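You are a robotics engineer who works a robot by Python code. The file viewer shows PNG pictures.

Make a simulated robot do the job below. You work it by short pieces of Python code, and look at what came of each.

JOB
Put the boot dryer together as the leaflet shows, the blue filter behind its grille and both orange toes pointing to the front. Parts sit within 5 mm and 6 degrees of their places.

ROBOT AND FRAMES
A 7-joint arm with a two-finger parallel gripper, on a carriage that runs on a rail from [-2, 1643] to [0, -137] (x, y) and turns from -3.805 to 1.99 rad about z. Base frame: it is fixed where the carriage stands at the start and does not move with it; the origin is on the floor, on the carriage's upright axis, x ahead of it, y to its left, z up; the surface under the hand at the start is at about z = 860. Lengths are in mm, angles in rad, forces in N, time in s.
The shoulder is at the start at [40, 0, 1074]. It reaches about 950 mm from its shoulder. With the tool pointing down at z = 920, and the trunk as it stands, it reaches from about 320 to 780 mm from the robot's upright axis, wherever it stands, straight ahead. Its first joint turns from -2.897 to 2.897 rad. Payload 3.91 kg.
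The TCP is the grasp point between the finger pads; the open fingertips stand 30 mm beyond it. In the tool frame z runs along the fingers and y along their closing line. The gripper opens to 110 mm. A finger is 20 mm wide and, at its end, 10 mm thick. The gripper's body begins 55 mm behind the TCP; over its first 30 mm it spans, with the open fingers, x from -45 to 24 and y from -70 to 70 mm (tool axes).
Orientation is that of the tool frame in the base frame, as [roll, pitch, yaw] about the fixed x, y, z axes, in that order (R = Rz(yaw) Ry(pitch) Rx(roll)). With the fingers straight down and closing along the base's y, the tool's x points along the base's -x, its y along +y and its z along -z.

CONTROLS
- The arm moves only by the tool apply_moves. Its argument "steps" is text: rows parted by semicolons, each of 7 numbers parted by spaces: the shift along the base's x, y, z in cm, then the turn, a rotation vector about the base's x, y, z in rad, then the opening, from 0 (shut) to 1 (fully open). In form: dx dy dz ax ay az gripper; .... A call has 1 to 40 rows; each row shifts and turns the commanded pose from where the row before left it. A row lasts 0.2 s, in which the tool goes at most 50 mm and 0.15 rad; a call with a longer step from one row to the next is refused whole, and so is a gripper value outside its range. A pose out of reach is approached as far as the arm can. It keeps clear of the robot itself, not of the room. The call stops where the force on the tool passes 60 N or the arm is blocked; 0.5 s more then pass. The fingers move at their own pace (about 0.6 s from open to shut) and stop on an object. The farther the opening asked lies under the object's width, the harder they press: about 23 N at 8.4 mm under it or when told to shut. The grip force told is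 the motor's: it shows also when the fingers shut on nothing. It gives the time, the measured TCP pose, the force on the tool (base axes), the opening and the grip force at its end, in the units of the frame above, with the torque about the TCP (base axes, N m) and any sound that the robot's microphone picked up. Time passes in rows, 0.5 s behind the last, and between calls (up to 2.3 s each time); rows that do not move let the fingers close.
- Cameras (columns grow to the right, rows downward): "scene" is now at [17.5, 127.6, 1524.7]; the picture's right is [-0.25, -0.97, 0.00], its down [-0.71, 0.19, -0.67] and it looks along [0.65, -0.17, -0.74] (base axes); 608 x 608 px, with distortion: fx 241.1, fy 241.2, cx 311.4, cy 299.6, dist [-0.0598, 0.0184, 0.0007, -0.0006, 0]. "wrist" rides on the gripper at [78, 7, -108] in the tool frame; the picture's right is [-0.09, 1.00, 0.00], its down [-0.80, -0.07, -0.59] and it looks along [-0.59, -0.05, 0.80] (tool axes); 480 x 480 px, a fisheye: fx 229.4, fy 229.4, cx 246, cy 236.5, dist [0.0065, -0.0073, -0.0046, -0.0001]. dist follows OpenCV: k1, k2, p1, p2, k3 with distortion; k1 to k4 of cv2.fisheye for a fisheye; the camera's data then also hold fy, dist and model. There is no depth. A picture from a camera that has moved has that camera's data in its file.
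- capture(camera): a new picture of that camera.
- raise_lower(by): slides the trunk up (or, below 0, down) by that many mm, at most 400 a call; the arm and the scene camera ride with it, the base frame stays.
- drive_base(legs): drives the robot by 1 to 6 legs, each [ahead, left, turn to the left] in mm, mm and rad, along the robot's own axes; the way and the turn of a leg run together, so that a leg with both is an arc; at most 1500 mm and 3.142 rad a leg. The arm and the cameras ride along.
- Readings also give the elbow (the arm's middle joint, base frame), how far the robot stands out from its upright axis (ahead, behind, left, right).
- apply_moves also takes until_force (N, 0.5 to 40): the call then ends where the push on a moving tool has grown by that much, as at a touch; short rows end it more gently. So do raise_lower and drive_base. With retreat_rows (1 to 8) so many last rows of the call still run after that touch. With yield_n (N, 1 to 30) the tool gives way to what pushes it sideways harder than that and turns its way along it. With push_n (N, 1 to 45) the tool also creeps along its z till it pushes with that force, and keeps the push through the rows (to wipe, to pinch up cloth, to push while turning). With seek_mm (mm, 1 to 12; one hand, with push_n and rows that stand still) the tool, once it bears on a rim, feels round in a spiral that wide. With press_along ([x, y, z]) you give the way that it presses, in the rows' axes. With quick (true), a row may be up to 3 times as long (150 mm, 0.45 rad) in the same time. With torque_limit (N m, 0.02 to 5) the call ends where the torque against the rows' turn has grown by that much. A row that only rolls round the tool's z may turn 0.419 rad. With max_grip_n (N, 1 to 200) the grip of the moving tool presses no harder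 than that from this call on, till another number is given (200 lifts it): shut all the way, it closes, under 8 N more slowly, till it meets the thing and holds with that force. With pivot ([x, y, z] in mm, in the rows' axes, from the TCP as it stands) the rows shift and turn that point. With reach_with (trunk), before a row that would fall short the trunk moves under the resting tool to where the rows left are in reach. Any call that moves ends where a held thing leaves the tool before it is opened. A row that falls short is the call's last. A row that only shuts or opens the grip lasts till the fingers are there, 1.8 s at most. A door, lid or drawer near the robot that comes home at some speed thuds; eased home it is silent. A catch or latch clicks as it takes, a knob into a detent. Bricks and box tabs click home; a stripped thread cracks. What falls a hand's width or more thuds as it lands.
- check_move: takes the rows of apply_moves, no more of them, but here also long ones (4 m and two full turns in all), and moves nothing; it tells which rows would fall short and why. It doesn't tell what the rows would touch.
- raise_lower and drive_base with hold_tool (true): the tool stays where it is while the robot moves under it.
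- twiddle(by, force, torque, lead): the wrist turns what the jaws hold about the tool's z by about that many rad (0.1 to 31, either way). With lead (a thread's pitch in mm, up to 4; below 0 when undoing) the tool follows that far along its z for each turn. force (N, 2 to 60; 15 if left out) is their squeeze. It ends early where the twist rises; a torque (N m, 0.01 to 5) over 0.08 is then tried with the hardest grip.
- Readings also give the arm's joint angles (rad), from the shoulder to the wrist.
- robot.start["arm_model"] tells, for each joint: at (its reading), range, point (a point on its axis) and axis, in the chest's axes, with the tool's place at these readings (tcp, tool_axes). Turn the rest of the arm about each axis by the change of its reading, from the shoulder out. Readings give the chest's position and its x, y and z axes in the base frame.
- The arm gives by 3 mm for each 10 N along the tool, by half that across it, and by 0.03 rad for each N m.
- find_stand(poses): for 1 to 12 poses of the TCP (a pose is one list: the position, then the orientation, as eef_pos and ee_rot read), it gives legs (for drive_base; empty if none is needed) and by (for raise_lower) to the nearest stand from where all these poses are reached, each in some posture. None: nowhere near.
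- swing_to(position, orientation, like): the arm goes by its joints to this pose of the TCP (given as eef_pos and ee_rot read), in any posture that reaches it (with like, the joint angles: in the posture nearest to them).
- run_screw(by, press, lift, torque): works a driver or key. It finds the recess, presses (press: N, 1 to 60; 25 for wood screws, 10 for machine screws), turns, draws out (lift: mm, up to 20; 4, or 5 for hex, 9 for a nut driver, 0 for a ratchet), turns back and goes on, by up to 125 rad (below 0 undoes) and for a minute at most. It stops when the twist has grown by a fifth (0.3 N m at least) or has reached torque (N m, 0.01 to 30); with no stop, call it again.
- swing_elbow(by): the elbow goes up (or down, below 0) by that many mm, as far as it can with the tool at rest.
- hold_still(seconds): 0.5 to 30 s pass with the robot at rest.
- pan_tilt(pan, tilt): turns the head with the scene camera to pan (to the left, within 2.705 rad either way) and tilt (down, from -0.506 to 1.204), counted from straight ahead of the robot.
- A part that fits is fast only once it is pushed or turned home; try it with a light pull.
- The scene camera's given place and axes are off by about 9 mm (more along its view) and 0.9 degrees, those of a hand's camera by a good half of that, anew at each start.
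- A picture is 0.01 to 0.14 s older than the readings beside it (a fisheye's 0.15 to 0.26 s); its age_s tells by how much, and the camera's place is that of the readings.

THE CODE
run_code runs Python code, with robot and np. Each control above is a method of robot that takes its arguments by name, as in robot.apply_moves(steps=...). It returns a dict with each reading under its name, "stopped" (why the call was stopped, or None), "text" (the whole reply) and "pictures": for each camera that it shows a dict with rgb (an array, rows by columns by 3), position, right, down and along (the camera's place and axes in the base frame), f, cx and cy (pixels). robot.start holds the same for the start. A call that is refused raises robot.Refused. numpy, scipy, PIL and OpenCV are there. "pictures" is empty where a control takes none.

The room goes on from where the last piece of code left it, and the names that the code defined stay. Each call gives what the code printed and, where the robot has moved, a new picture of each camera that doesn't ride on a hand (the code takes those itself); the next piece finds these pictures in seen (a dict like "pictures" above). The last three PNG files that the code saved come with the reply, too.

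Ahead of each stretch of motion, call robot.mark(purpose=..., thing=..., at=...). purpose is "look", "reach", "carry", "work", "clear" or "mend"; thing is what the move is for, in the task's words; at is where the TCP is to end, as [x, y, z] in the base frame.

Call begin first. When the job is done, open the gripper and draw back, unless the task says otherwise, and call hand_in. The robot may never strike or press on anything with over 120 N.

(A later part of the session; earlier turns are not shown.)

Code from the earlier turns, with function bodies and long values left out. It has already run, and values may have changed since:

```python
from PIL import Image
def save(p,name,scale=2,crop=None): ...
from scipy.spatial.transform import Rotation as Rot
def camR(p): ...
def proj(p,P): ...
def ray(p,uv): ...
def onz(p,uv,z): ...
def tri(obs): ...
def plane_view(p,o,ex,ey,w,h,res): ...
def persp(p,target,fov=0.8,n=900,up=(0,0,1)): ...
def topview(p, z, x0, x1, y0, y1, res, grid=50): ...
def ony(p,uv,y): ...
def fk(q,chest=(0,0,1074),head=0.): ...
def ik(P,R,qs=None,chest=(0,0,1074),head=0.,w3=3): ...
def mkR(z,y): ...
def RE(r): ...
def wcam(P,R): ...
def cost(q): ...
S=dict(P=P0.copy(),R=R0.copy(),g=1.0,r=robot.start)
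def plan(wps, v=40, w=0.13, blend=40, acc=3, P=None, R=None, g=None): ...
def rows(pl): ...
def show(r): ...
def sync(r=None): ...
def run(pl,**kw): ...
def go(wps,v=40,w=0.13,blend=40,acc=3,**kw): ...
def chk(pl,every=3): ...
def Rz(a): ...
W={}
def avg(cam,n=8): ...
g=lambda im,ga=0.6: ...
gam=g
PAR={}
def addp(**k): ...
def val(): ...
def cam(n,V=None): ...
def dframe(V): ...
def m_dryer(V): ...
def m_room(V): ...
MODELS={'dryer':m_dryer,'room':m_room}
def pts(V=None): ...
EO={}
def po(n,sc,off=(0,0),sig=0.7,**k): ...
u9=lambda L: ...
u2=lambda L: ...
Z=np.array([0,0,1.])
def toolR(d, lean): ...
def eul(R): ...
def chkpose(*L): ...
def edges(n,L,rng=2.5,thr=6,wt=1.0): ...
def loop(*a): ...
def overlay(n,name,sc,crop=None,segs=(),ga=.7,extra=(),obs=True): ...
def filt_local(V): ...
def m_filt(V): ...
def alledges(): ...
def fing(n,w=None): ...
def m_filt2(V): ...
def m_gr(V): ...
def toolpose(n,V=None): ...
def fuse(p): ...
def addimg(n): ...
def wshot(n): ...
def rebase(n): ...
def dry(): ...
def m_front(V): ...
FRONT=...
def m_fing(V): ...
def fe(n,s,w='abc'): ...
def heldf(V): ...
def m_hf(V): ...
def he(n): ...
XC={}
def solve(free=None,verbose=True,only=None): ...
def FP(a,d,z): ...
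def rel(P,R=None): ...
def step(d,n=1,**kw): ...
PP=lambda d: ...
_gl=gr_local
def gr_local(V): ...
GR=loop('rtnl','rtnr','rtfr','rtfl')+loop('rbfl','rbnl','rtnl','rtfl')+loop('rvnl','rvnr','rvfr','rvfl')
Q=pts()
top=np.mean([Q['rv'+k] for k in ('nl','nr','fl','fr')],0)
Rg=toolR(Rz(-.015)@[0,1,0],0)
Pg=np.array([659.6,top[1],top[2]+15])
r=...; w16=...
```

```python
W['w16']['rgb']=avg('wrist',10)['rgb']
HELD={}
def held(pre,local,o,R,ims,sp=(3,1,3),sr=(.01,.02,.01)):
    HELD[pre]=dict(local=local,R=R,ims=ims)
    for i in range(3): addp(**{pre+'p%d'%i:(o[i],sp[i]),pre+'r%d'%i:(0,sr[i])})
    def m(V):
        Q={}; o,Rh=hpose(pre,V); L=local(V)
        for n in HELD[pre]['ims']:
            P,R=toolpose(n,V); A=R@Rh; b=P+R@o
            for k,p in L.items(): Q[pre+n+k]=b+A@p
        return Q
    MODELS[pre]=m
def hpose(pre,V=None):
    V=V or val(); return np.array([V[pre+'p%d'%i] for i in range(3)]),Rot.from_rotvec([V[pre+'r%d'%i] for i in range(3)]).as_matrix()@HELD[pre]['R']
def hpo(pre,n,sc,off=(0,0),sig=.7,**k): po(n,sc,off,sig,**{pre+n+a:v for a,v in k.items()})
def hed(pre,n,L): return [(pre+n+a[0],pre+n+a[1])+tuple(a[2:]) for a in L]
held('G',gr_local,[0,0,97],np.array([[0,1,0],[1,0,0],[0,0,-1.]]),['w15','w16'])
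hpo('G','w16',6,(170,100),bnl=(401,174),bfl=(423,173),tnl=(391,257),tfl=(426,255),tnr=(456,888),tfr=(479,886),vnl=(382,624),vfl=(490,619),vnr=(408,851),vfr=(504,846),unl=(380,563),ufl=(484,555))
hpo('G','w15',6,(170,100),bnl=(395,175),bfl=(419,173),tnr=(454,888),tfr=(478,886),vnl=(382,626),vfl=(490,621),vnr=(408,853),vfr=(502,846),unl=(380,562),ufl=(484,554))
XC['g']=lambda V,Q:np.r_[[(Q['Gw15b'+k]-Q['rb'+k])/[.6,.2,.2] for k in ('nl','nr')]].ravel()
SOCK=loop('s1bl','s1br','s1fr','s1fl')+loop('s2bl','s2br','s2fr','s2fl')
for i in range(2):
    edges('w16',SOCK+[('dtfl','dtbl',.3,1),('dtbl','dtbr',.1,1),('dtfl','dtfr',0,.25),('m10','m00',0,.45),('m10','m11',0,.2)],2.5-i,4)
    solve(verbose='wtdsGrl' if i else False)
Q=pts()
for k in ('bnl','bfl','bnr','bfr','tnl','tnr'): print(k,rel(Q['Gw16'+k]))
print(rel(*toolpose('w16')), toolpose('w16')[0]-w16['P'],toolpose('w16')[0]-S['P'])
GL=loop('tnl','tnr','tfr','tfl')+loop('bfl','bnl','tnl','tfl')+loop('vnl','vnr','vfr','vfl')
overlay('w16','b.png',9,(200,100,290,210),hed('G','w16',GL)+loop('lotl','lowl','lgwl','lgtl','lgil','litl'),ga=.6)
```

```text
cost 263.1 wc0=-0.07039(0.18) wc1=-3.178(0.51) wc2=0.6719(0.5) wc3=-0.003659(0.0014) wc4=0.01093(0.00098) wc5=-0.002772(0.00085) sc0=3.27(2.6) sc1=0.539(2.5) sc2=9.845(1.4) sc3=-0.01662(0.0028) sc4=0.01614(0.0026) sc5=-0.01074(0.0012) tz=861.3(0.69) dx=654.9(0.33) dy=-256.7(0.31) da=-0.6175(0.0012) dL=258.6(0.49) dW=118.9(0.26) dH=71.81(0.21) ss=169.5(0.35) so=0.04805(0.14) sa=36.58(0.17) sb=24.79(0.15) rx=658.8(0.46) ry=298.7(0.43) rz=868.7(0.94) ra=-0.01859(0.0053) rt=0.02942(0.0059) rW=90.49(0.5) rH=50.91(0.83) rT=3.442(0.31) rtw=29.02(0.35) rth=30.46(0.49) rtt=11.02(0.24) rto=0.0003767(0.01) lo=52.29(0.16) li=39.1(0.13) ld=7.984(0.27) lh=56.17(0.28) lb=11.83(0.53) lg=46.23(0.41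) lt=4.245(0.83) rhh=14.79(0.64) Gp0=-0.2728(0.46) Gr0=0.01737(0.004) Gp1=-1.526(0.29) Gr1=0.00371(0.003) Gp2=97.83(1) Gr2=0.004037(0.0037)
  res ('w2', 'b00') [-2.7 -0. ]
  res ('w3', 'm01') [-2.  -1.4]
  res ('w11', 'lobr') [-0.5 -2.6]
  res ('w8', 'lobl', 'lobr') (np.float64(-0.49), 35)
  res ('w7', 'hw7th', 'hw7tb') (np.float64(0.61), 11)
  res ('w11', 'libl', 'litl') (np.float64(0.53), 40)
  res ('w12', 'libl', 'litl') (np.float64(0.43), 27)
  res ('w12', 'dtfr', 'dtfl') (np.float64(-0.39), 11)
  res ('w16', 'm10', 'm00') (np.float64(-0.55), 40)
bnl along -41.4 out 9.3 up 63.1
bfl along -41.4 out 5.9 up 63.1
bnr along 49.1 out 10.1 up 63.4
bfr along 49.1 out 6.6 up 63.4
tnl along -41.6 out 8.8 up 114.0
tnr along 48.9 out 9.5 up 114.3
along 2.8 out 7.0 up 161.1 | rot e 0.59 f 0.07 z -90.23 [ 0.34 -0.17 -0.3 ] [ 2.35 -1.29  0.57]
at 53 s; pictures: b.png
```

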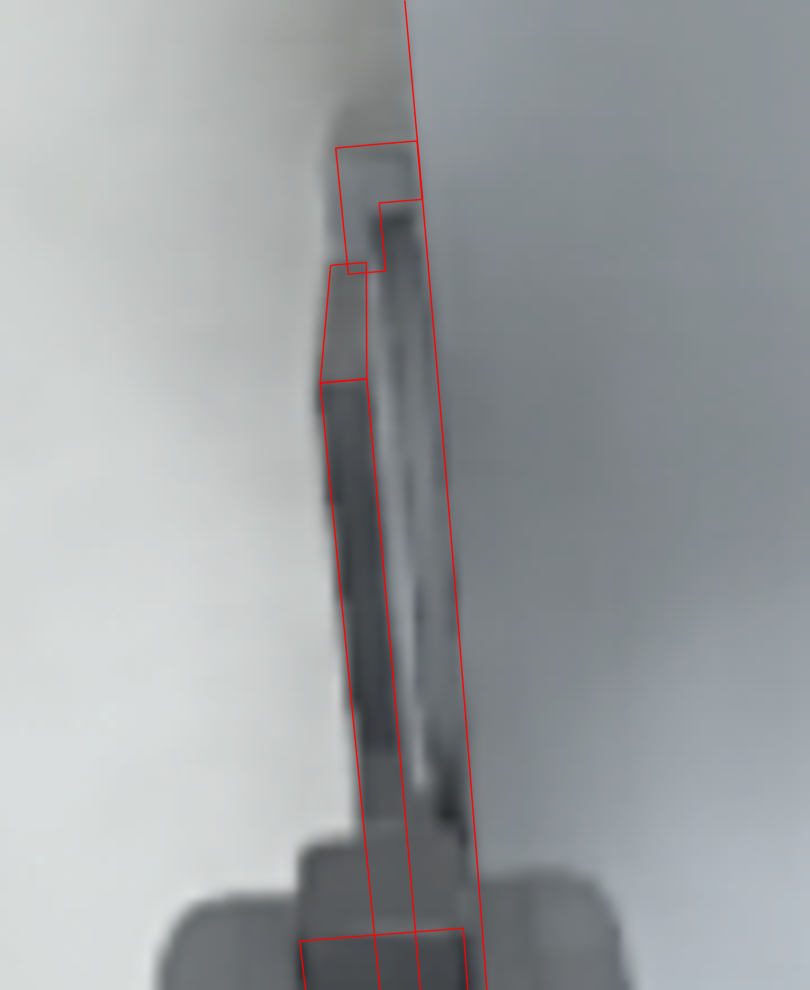

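```python
po('w16',9,(200,100),sig=.35,lgtl=(372,213),lgwl=(416,210),lowl=(414,152),lotl=(331,158))
solve(verbose='Gl')
def target(pre,n,Ow,Rw):
    o,Rh=hpose(pre); R=Rw@Rh.T; return Ow-R@o,R
FC,e,f=dry(); V=val(); Rw=np.array([-f,-e,Z]).T
rebase('w16'); Pn,Rn=target('G','w16',FP(0.1,2.3,FC[2]+58.5),Rw); print(rel(S['P'],S['R']),'\n',rel(Pn,Rn))
r=go([(Pn,Rn)],v=3,acc=1,until_force=4)
w17=wshot('w17'); W['w17']['rgb']=avg('wrist',10)['rgb']; HELD['G']['ims'].append('w17')
for i in range(2):
    edges('w17',SOCK+[('dtfl','dtbl',.3,1),('dtbl','dtbr',.1,1),('dtfl','dtfr',0,.25)],2.5-i,4)
    solve(['w17_*'],only=['w17'],verbose=False)
Q=pts()
for k in ('bnl','bfl','bnr','bfr','tnl','tnr'): print(k,rel(Q['Gw17'+k]))
overlay('w17','b.png',9,(200,100,290,210),hed('G','w17',GL)+loop('lotl','lowl','lgwl','lgtl','lgil','litl'),ga=.6)
overlay('w17','a.png',12,(215,100,275,170),ga=.6,obs=False)
```

```text
cost 270.6 lo=52.09(0.14) li=38.97(0.12) ld=8.285(0.22) lh=56.29(0.27) lb=12.07(0.52) lg=45.55(0.25) lt=4.745(0.32) Gp0=-0.2199(0.46) Gr0=0.01724(0.004) Gp1=-1.52(0.29) Gr1=0.003634(0.003) Gp2=97.87(1) Gr2=0.003991(0.0037)
  res ('w2', 'b00') [-2.8 -0. ]
  res ('w3', 'm01') [-1.9 -1.4]
  res ('w11', 'lobr') [-0.5 -2.8]
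  res ('w8', 'lobl', 'lobr') (np.float64(-0.69), 35)
  res ('w7', 'hw7th', 'hw7tb') (np.float64(0.62), 11)
  res ('w11', 'libl', 'litl') (np.float64(0.51), 40)
  res ('w12', 'libl', 'litl') (np.float64(0.43), 27)
  res ('w16', 'dtfl', 'dtbl') (np.float64(-0.46), 38)
  res ('w16', 'dtfl', 'dtfr') (np.float64(-0.41), 40)
  res ('w16', 'm10', 'm00') (np.float64(-0.49), 40)
along 2.7 out 6.9 up 161.0 | rot e 0.61 f 0.08 z -90.27 
 along -0.5 out 2.5 up 156.4 | rot e 0.94 f -0.61 z -89.78
t 54.2 pos [618.7, -305.9, 1017.8] err [0.17 1.17 0.02] rerr [-0.2  0.6  0. ] F [-0.2, -0.1, -0.2] T [0.01, -0.04, -0.02] w 10.8 23.1 
 q [0.401, 0.843, -0.094, 1.236, 0.091, 1.07, 0.11] elb [323.2, -151.6, 1366.0] chest [-0.4, -29.0, 1139.2] stop None
  | joints allow a turn about the tool's z of: [3.316, -3.665]
bnl along -44.9 out 5.6 up 58.8
bfl along -44.8 out 2.1 up 58.8
bnr along 45.7 out 5.7 up 58.3
bfr along 45.7 out 2.2 up 58.2
tnl along -44.5 out 5.1 up 109.7
tnr along 46.0 out 5.2 up 109.1
at 54 s; pictures: scene, b.png, a.png
```

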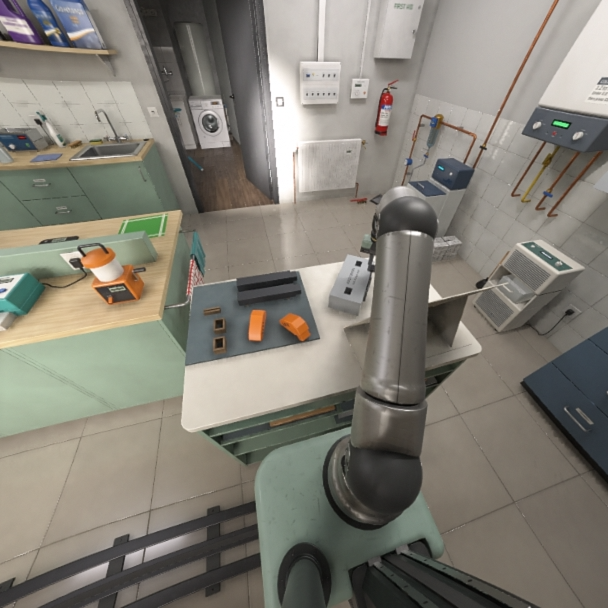

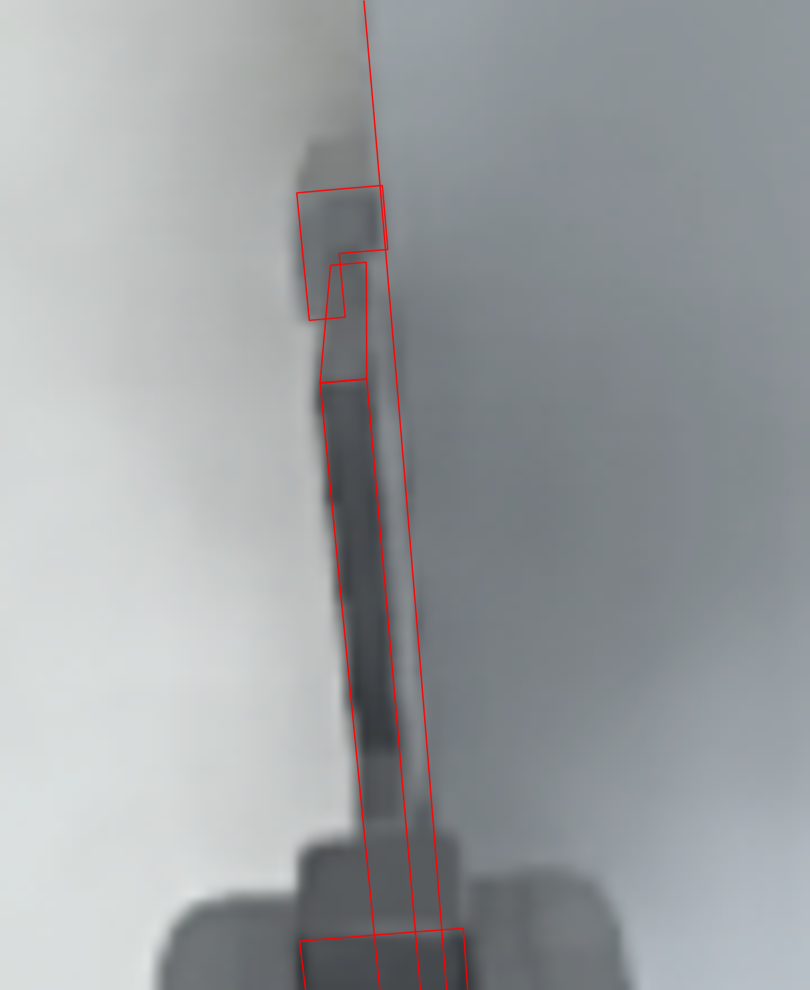

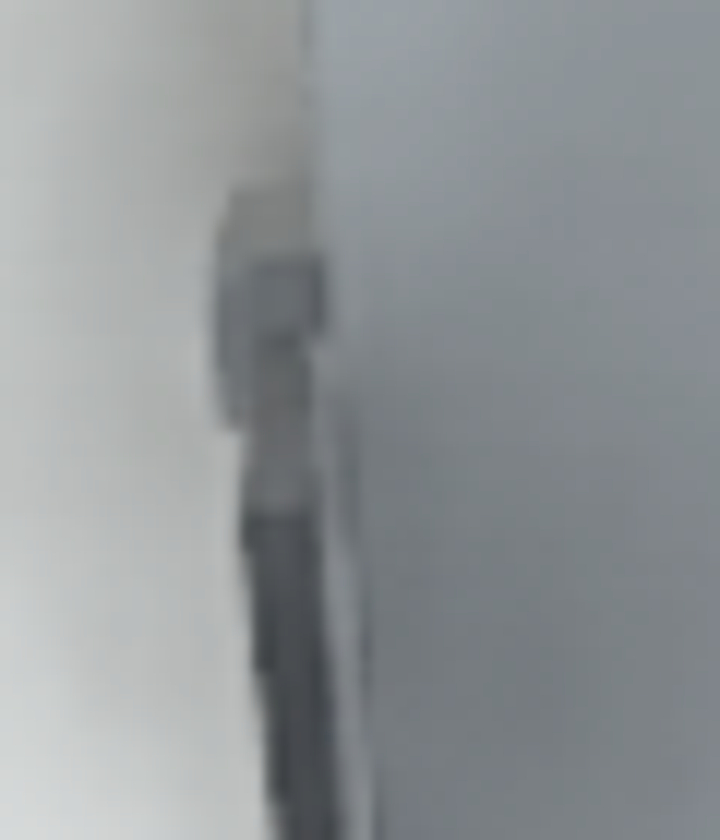

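```python
rebase('w17'); p=S['P']-f*1.4-e*.3
r=go([(p,),(p-Z*52,)],v=3,acc=2,blend=.5,until_force=5)
def gb(): 
    o,Rh=hpose('G'); r=S['r']; return rel(np.array(r['eef_pos'])+RE(r)@o,RE(r))
print(gb())
```

```text
t 55.6 pos [618.7, -305.4, 1012.8] err [-0.76  1.4  47.02] rerr [-0.1 -0.3  0.3] F [-0.2, -2.5, -0.1] T [-0.19, 0.02, -0.13] w 10.8 23.5 
 q [0.4, 0.841, -0.093, 1.251, 0.091, 1.047, 0.108] elb [324.4, -149.8, 1362.8] chest [-0.4, -29.3, 1139.1] stop stopped in row 5: the force on the tool changed by as much as was asked; the commanded pose now lies on the row's line, as far along as the tool got
  | joints allow a turn about the tool's z of: [3.316, -3.665]
  | stopped in row 5: the force on the tool changed by as much as was asked; the commanded pose now lies on the row's line, as far along as the tool got
along -0.8 out 1.6 up 53.5 | rot e 0.56 f -0.30 z -89.56
at 56 s; pictures: scene
```

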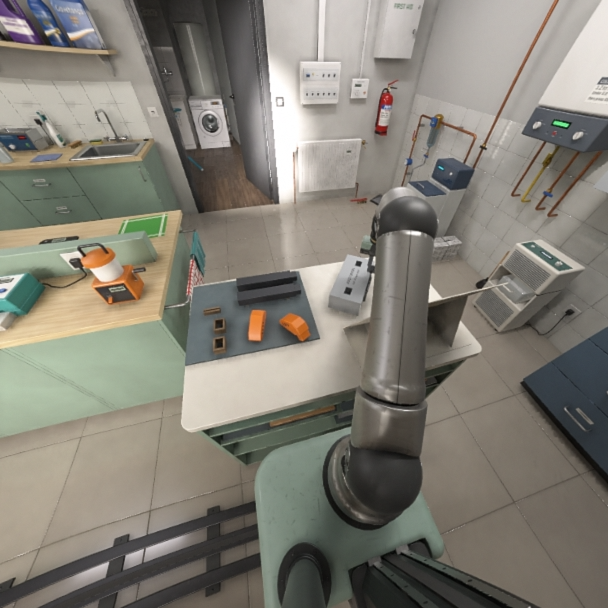

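```python
def gcheck(n):
    wshot(n); W[n]['rgb']=avg('wrist',8)['rgb']; HELD['G']['ims'].append(n)
    for i in range(2):
        edges(n,SOCK+[('dtfl','dtbl',.3,1),('dtbl','dtbr',.1,1),('dtfl','dtfr',0,.25)],2.5-i,4)
        solve([n+'_*'],only=[n],verbose=False)
    Q=pts()
    for k in ('bnl','bfl','bnr','bfr','tnl','tnr'): print(k,rel(Q['G'+n+k]))
    print(rel(*toolpose(n)),toolpose(n)[0]-W[n]['P'])
    overlay(n,'b.png',7,(190,100,300,260),hed('G',n,GL)+loop('lotl','lowl','lgwl','lgtl','lgil','litl'),ga=.6)
    overlay(n,'a.png',12,(215,100,275,170),ga=.6,obs=False)
gcheck('w18')
```

```text
bnl along -45.0 out 4.5 up 54.1
bfl along -45.0 out 1.0 up 54.1
bnr along 45.5 out 4.2 up 54.3
bfr along 45.5 out 0.8 up 54.3
tnl along -45.2 out 4.1 up 105.0
tnr along 45.4 out 3.9 up 105.2
along -0.6 out 2.1 up 152.1 | rot e 0.73 f -0.18 z -89.64 [-0.05 -1.29  0.7 ]
at 56 s; pictures: b.png, a.png
```

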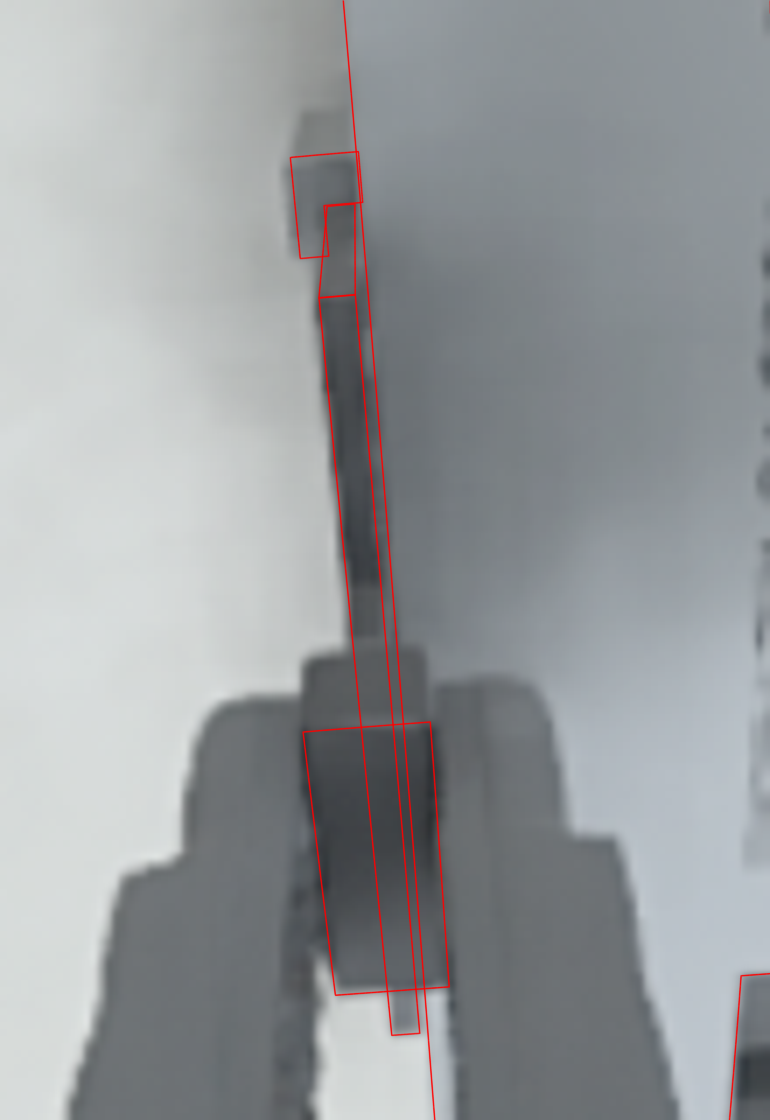

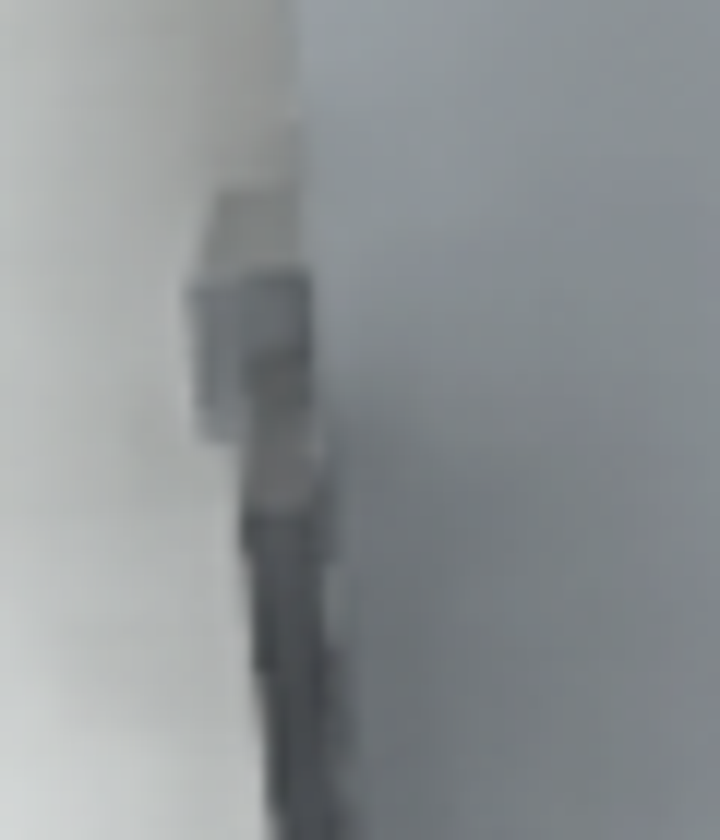

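```python
rebase('w18'); p=S['P']+f*.3+e*.2-Z*1.5; Rn=Rz(-.003)@S['R']
r=go([(p,Rn),(p-Z*47,Rn)],v=3,acc=3,blend=.5,until_force=8)
print(gb())
```

```text
t 59.6 pos [618.3, -306.8, 965.2] err [-0.34  0.25  0.2 ] rerr [ 0.2  0.2 -0.1] F [1.2, -4.4, 3.7] T [-0.16, -0.08, -0.06] w 10.8 22.8 
 q [0.403, 0.906, -0.089, 1.267, 0.099, 0.967, 0.105] elb [334.8, -157.4, 1342.2] chest [-0.6, -29.3, 1139.2] stop None
  | joints allow a turn about the tool's z of: [3.316, -3.665]
along -0.4 out 2.9 up 5.9 | rot e 0.57 f -0.39 z -89.90
at 60 s; pictures: scene
```

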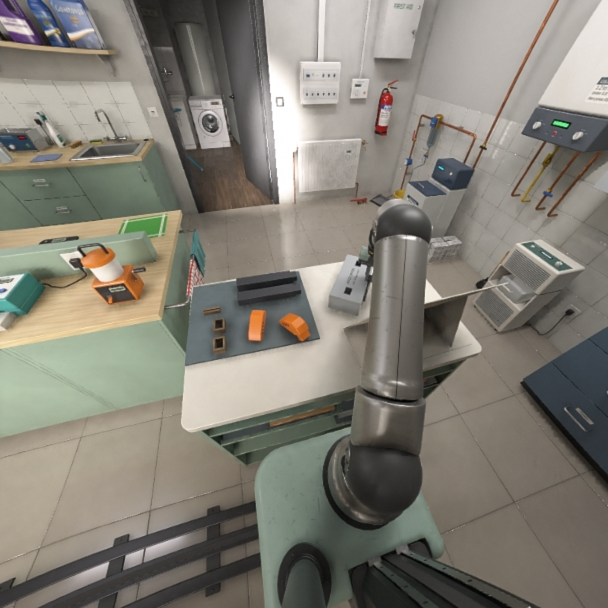

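```python
robot.mark(purpose='work',thing='grille',at=(S['P']-Z*2).tolist())
r=step(-Z*3.5+f*.3+e*.3,4,until_force=8); print(gb())
gcheck('w19')
```

```text
t 61.3 pos [618.3, -306.8, 965.3] err [-0.41  0.67  3.8 ] rerr [ 0.3  0.1 -0.2] F [-0.6, -2.4, 0.1] T [-0.07, 0.02, -0.04] w 10.8 23.7 
 q [0.401, 0.906, -0.089, 1.269, 0.099, 0.967, 0.106] elb [333.9, -159.1, 1344.4] chest [-0.5, -29.3, 1139.1] stop stopped in row 4: the force on the tool changed by as much as was asked; the commanded pose now lies on the row's line, as far along as the tool got
  | joints allow a turn about the tool's z of: [3.316, -3.665]
  | stopped in row 4: the force on the tool changed by as much as was asked; the commanded pose now lies on the row's line, as far along as the tool got
along -0.4 out 2.7 up 6.0 | rot e 0.66 f -0.48 z -90.02
bnl along -44.6 out 4.2 up 7.5
bfl along -44.6 out 0.8 up 7.5
bnr along 45.9 out 4.6 up 7.5
bfr along 45.9 out 1.1 up 7.4
tnl along -44.6 out 3.9 up 58.4
tnr along 45.9 out 4.3 up 58.4
along 0.1 out 2.3 up 105.3 | rot e 0.66 f -0.36 z -89.99 [ 0.82 -0.43  1.43]
at 61 s; pictures: scene, b.png, a.png
```

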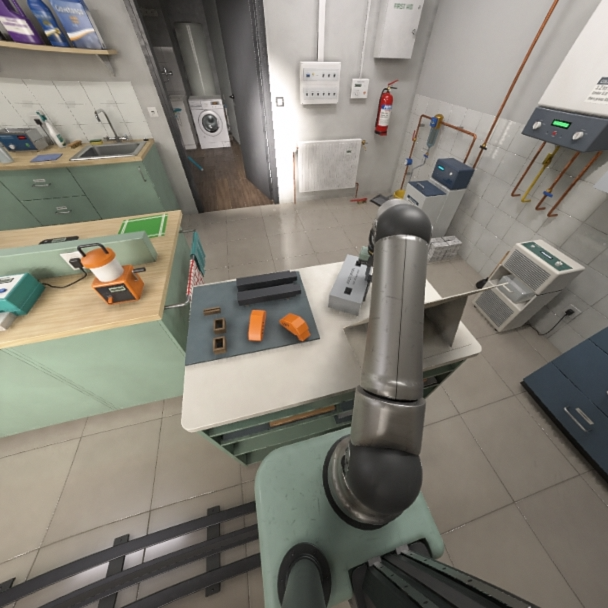

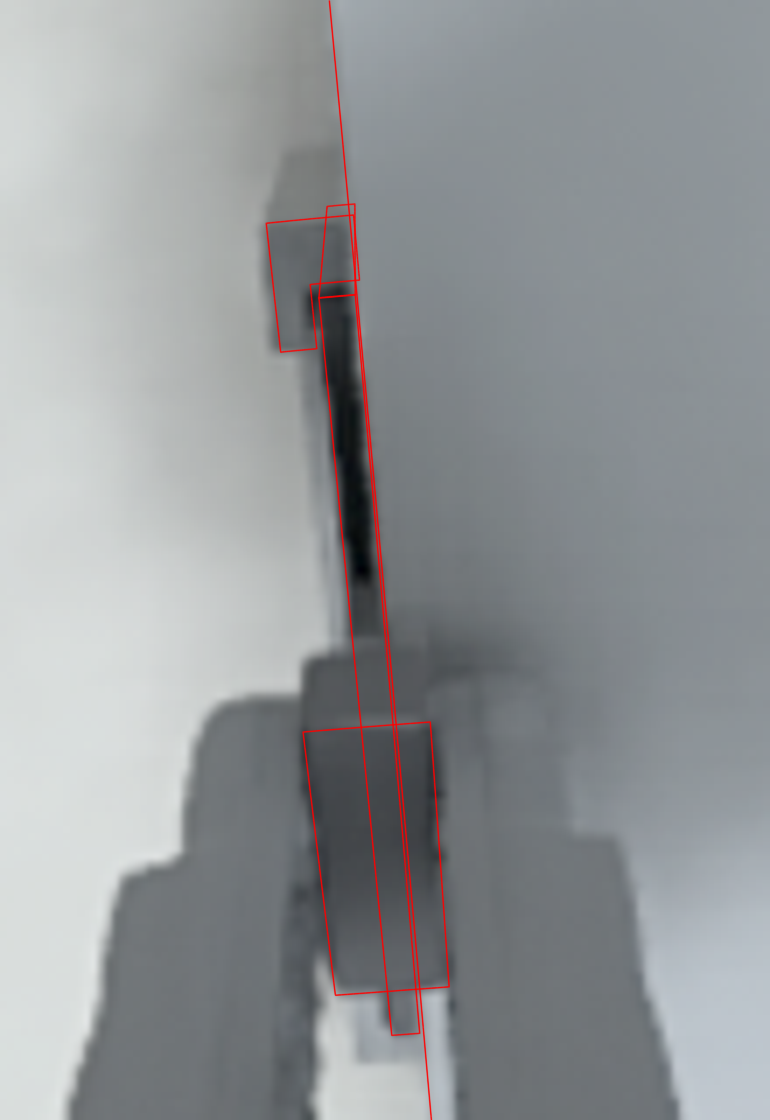

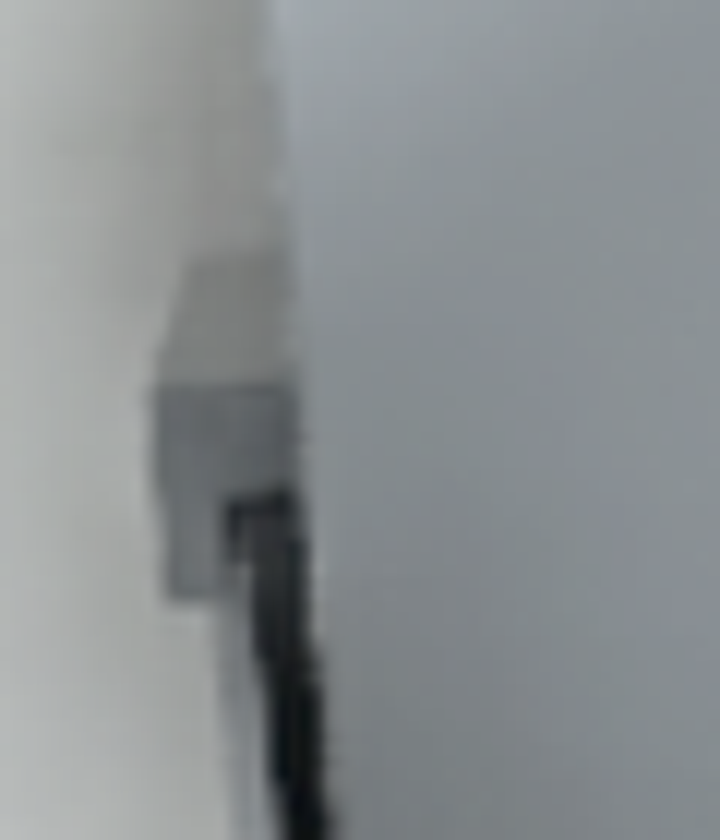

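```python
rebase('w19')
r=step(Z*2.5+f*.2+e*.1,4,until_force=4); print(gb())
gcheck('w20')
```

```text
t 62.3 pos [618.8, -307.2, 968.9] err [-0.28  0.25 -0.33] rerr [-0.1 -0.3  0. ] F [1.3, -3.5, -0.8] T [-0.14, -0.16, -0.06] w 10.8 23.1 
 q [0.401, 0.899, -0.091, 1.278, 0.098, 0.958, 0.106] elb [335.7, -156.7, 1348.2] chest [-0.2, -29.4, 1139.1] stop None
  | joints allow a turn about the tool's z of: [3.316, -3.665]
along 0.8 out 2.7 up 9.6 | rot e 0.93 f -0.21 z -89.96
bnl along -44.3 out 4.4 up 8.0
bfl along -44.3 out 1.0 up 8.0
bnr along 46.2 out 4.7 up 8.5
bfr along 46.2 out 1.2 up 8.5
tnl along -44.6 out 4.1 up 58.9
tnr along 45.9 out 4.4 up 59.4
along -0.2 out 2.4 up 106.1 | rot e 0.91 f -0.07 z -89.95 [ 0.06  0.03 -1.36]
at 62 s; pictures: scene, b.png, a.png
```

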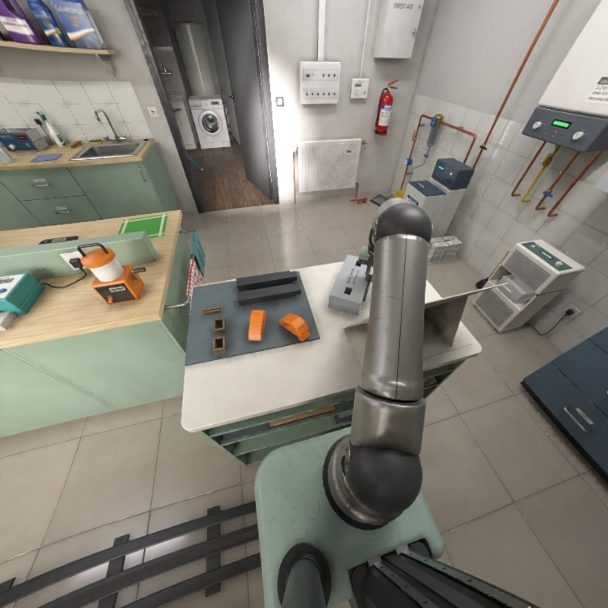

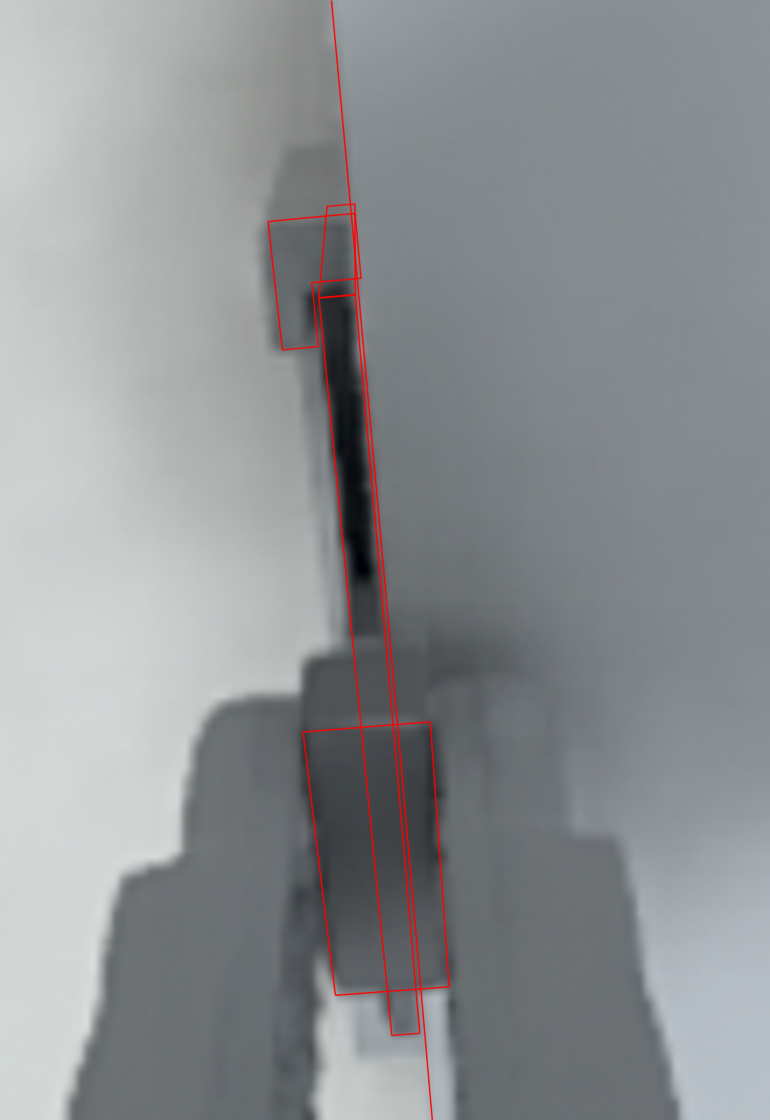

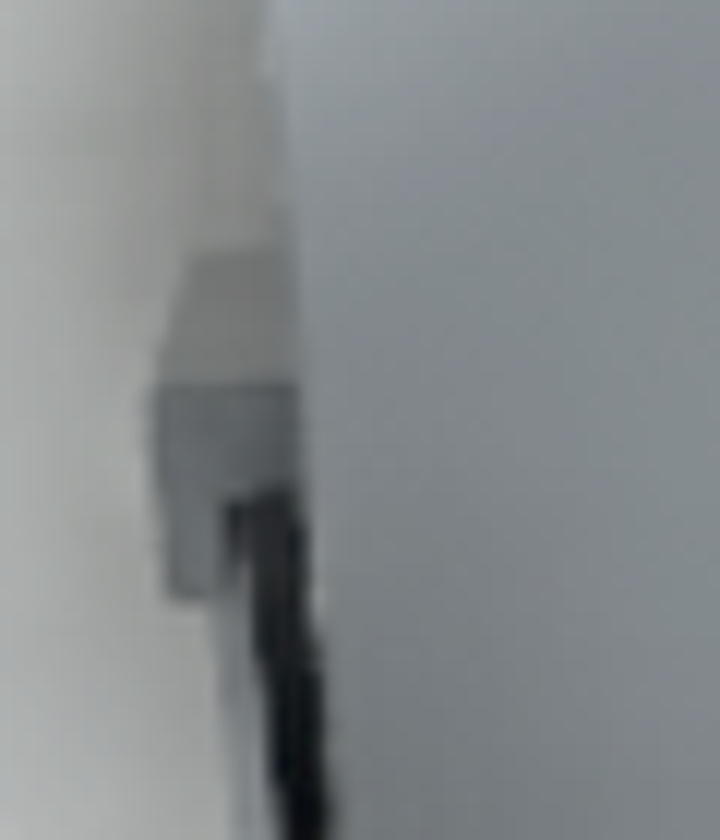

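```python
r=step(-Z*10,8,until_force=20); print(gb())
gcheck('w21')
```

```text
t 64.2 pos [618.5, -306.2, 967.0] err [-0.58  1.25  7.77] rerr [ 0.1 -0.1 -0. ] F [-0.3, -2.8, 15.6] T [0.05, 0.27, -0.08] w 10.8 22.5 
 q [0.401, 0.909, -0.091, 1.265, 0.099, 0.967, 0.106] elb [336.0, -156.9, 1342.1] chest [-0.7, -28.9, 1138.2] stop None
  | joints allow a turn about the tool's z of: [3.316, -3.665]
along -0.5 out 2.0 up 7.7 | rot e 0.75 f -0.48 z -90.02
bnl along -44.6 out 4.2 up 7.2
bfl along -44.5 out 0.7 up 7.1
bnr along 46.0 out 4.5 up 7.2
bfr along 46.0 out 1.0 up 7.2
tnl along -44.6 out 3.9 up 58.1
tnr along 45.9 out 4.2 up 58.1
along 0.1 out 2.2 up 105.1 | rot e 0.73 f -0.35 z -89.97 [ 0.62 -1.   -0.55]
at 64 s; pictures: scene, b.png, a.png
```

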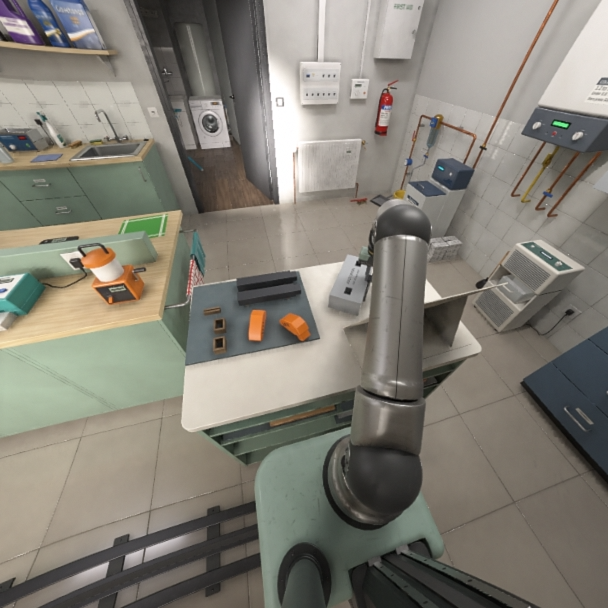

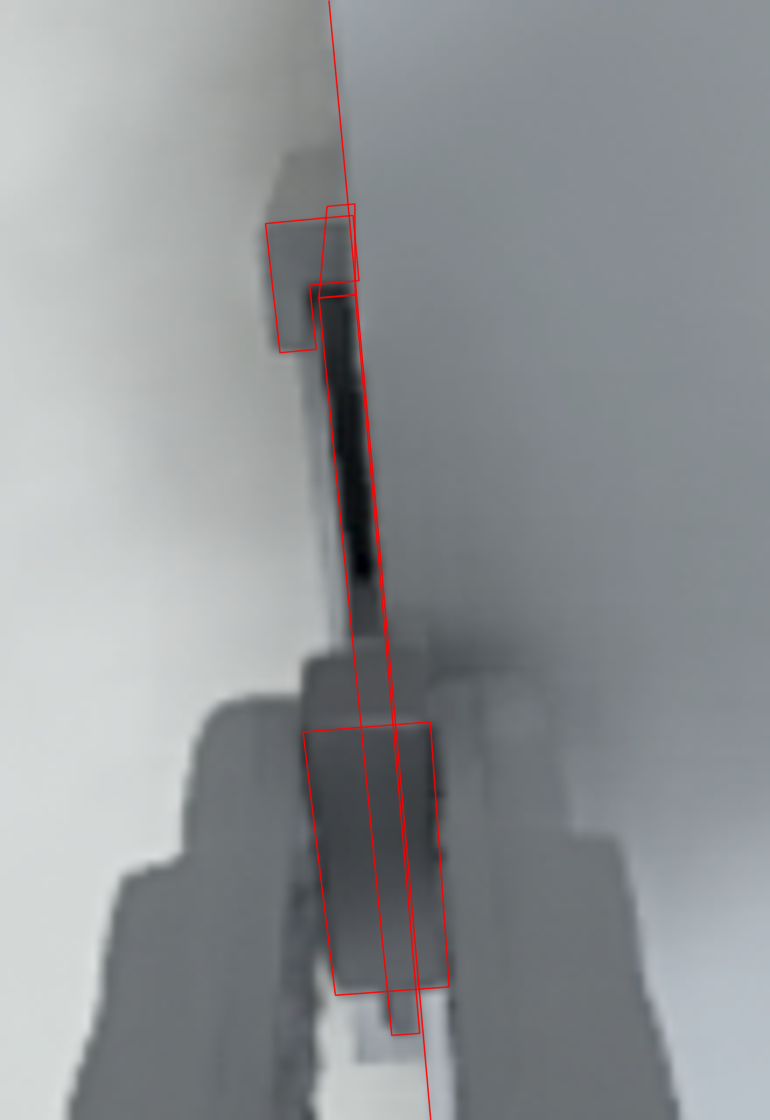

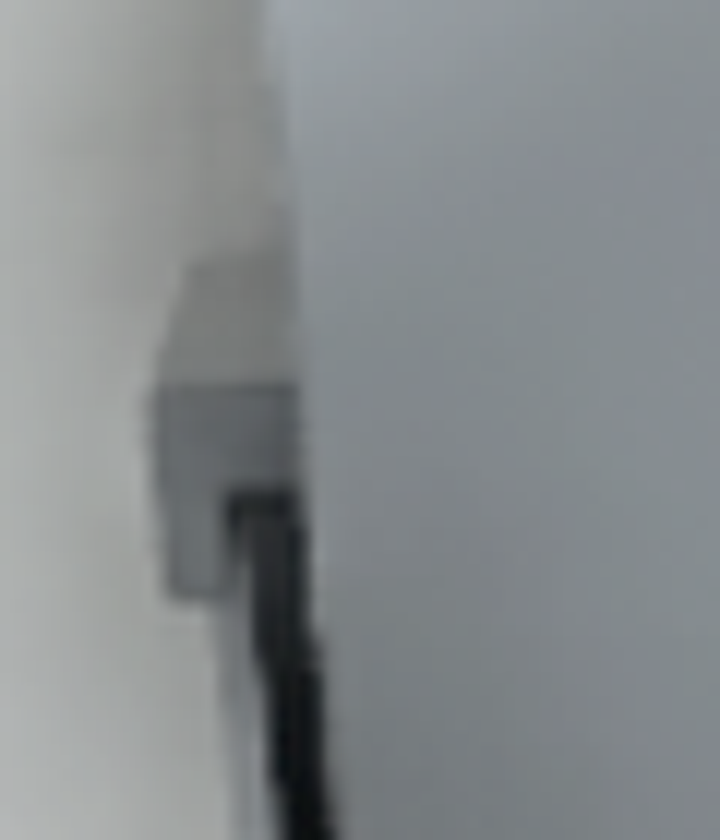

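```python
for n in ('w17','w18','w19','w20'):
    HELD['G']['ims'].remove(n)
    for k in [k for k in EO if k[0]==n]: EO.pop(k)
    for i in range(6): PAR.pop(n+'_%d'%i)
addp(uA=(44,3),uB=(32,3),uL=(222,8),ua=(35.5,1),ub=(23.5,1),ul=(22,4),uz=(886,5),uia=(36.6,1.5),uib=(24.8,1.5),
     u1x=(690,10),u1y=(198,10),u1a=(-.01,.03),u2x=(765,10),u2y=(198,10),u2a=(-.01,.03))
def tube_local(V):  # origin: middle of the spigot's end; z along the tube; x across its wide side
    L={}
    for k,(a,b) in dict(a=(-1,-1),b=(1,-1),c=(1,1),d=(-1,1)).items():
        L['e'+k]=np.array([a*V['ua']/2,b*V['ub']/2,0]); L['n'+k]=np.array([a*V['ua']/2,b*V['ub']/2,V['ul']])
        L['s'+k]=np.array([a*V['uA']/2,b*V['uB']/2,V['ul']]); L['t'+k]=np.array([a*V['uA']/2,b*V['uB']/2,V['ul']+V['uL']])
        L['i'+k]=np.array([a*V['uia']/2,b*V['uib']/2,V['ul']+V['uL']])
    return L
def tube_lying(i,V=None):
    V=V or val(); R=Rz(V['u%da'%i])@np.array([[1,0,0],[0,0,-1],[0,1,0.]]).T
    return np.array([V['u%dx'%i],V['u%dy'%i],V['uz']])-R[:,2]*(V['ul']+V['uL']),R
def m_tubes(V):
    Q={};L=tube_local(V)
    for i in (1,2):
        o,R=tube_lying(i,V)
        for k,p in L.items(): Q['u%d'%i+k]=o+R@p
    return Q
MODELS['tubes']=m_tubes   # a: near top, b: far top, c: far bottom, d: near bottom
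po('w7',2.4,sig=1,u2tb=(389,131),u2ta=(323,214),u1tb=(276,288),u1tc=(309,277),u1ta=(233,359),u2sb=(766,491),u2eb=(779,523),u2ea=(730,560))
po('w0',6,(225,120),u1ed=(80,720),u1ea=(81,757),u1sd=(151,700),u2ed=(101,887),u2ea=(102,925))
po('w13',2.4,u1ta=(604,603),u1td=(603,565),u2tb=(834,589),u2tc=(818,558))
solve(['u*'])
TB=lambda p:[(p+a,p+b) for a,b in loop('ta','tb','tc','td')+loop('ea','eb','ec','ed')+loop('sa','sb','sc','sd')+[('s'+k,'t'+k) for k in 'abcd']+[('e'+k,'n'+k) for k in 'abcd']]
overlay('w7','a.png',5,(85,40,345,245),TB('u1')+TB('u2'),ga=.6)
overlay('s2','b.png',9,(225,245,330,305),TB('u1')+TB('u2'),ga=.6)
overlay('w16','c.png',9,(410,55,480,170),TB('u1')+TB('u2'),ga=.6)
```

```text
cost 241.7 uA=42.65(0.74) uB=30.45(1.2) uL=220.7(1.1) ua=34.6(0.86) ub=23.07(0.9) ul=22.75(1.2) uz=888.8(0.64) uia=36.6(1.5) uib=24.8(1.5) u1x=682.5(0.54) u1y=198.1(0.54) u1a=-0.01066(0.006) u2x=762.8(0.57) u2y=196.8(0.57) u2a=-0.01112(0.0037)
  res ('w2', 'b00') [-2.8 -0. ]
  res ('w3', 'm01') [-1.9 -1.4]
  res ('w11', 'lobr') [-0.5 -2.8]
  res ('w8', 'lobl', 'lobr') (np.float64(-0.69), 35)
  res ('w7', 'hw7th', 'hw7tb') (np.float64(0.62), 11)
  res ('w11', 'libl', 'litl') (np.float64(0.51), 40)
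  res ('w12', 'libl', 'litl') (np.float64(0.43), 27)
  res ('w16', 'dtfl', 'dtbl') (np.float64(-0.46), 38)
  res ('w16', 'dtfl', 'dtfr') (np.float64(-0.41), 40)
  res ('w16', 'm10', 'm00') (np.float64(-0.49), 40)
  res ('w21', 's2br', 's2fr') (np.float64(-0.49), 4)
  res ('w21', 'dtfl', 'dtfr') (np.float64(-0.72), 38)
at 64 s; pictures: a.png, b.png, c.png
```

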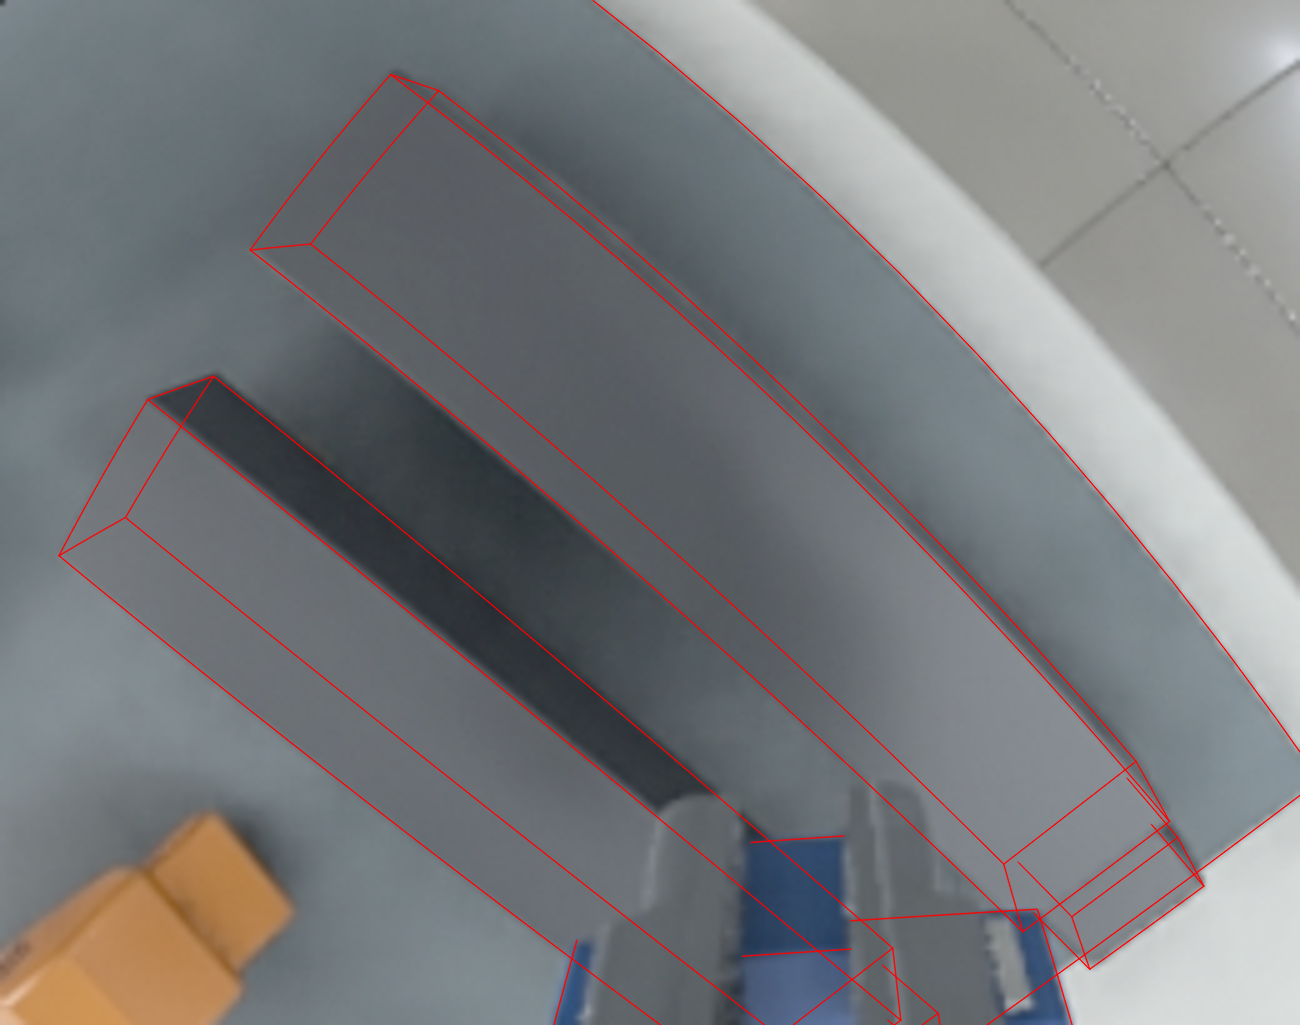

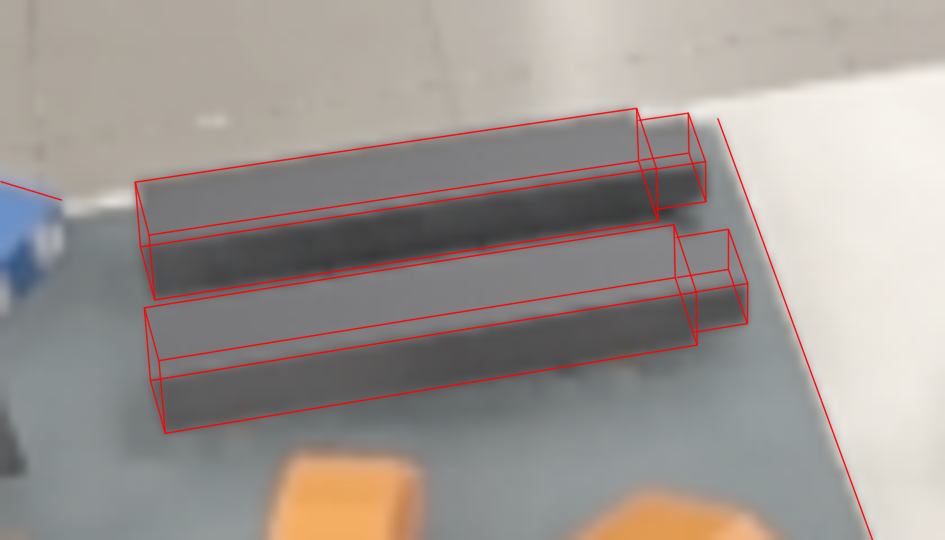

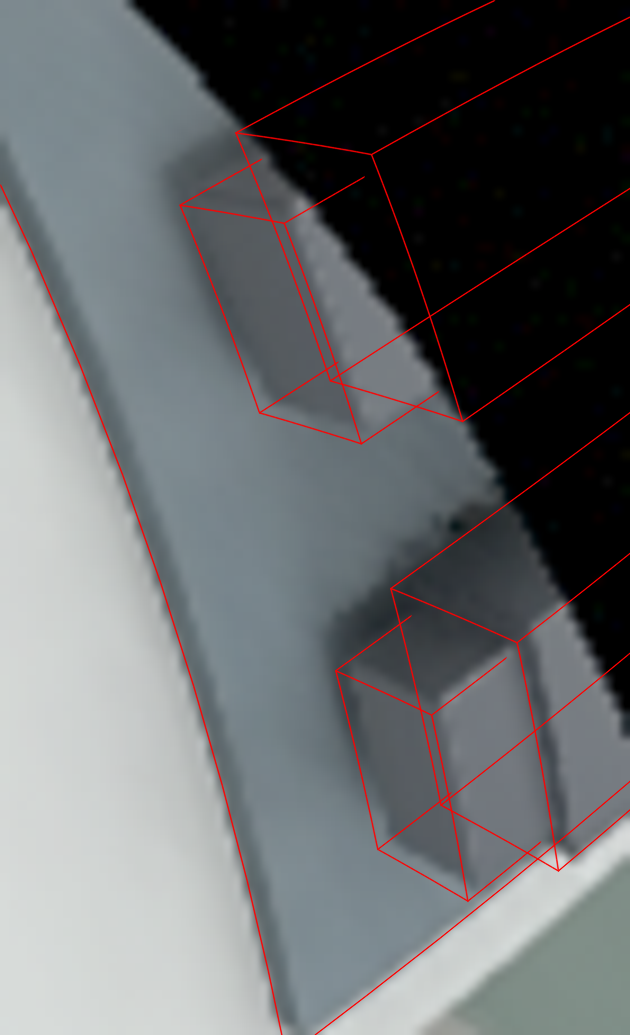

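```python
def crop(n,box,sc,ga=.8): return Image.fromarray(gam(W[n]['rgb'],ga)).crop(box).resize(((box[2]-box[0])*sc,(box[3]-box[1])*sc),Image.BICUBIC)
def sheet(L,name):
    im=Image.new('RGB',(sum(i.width for i in L),max(i.height for i in L))); x=0
    for i in L: im.paste(i,(x,0)); print(x); x+=i.width
    im.save(name)
sheet([crop('w0',(230,128,360,218),10,1.2)],'a.png')
sheet([crop('w7',(75,195,150,270),10,1.2),crop('w12',(385,245,450,320),10,1.2)],'b.png')
sheet([crop('s2',(248,290,323,335),12,1.5),crop('s5',(343,295,383,340),12,1.5)],'c.png')
```

```text
0
0
750
0
900
at 64 s; pictures: a.png, b.png, c.png
```

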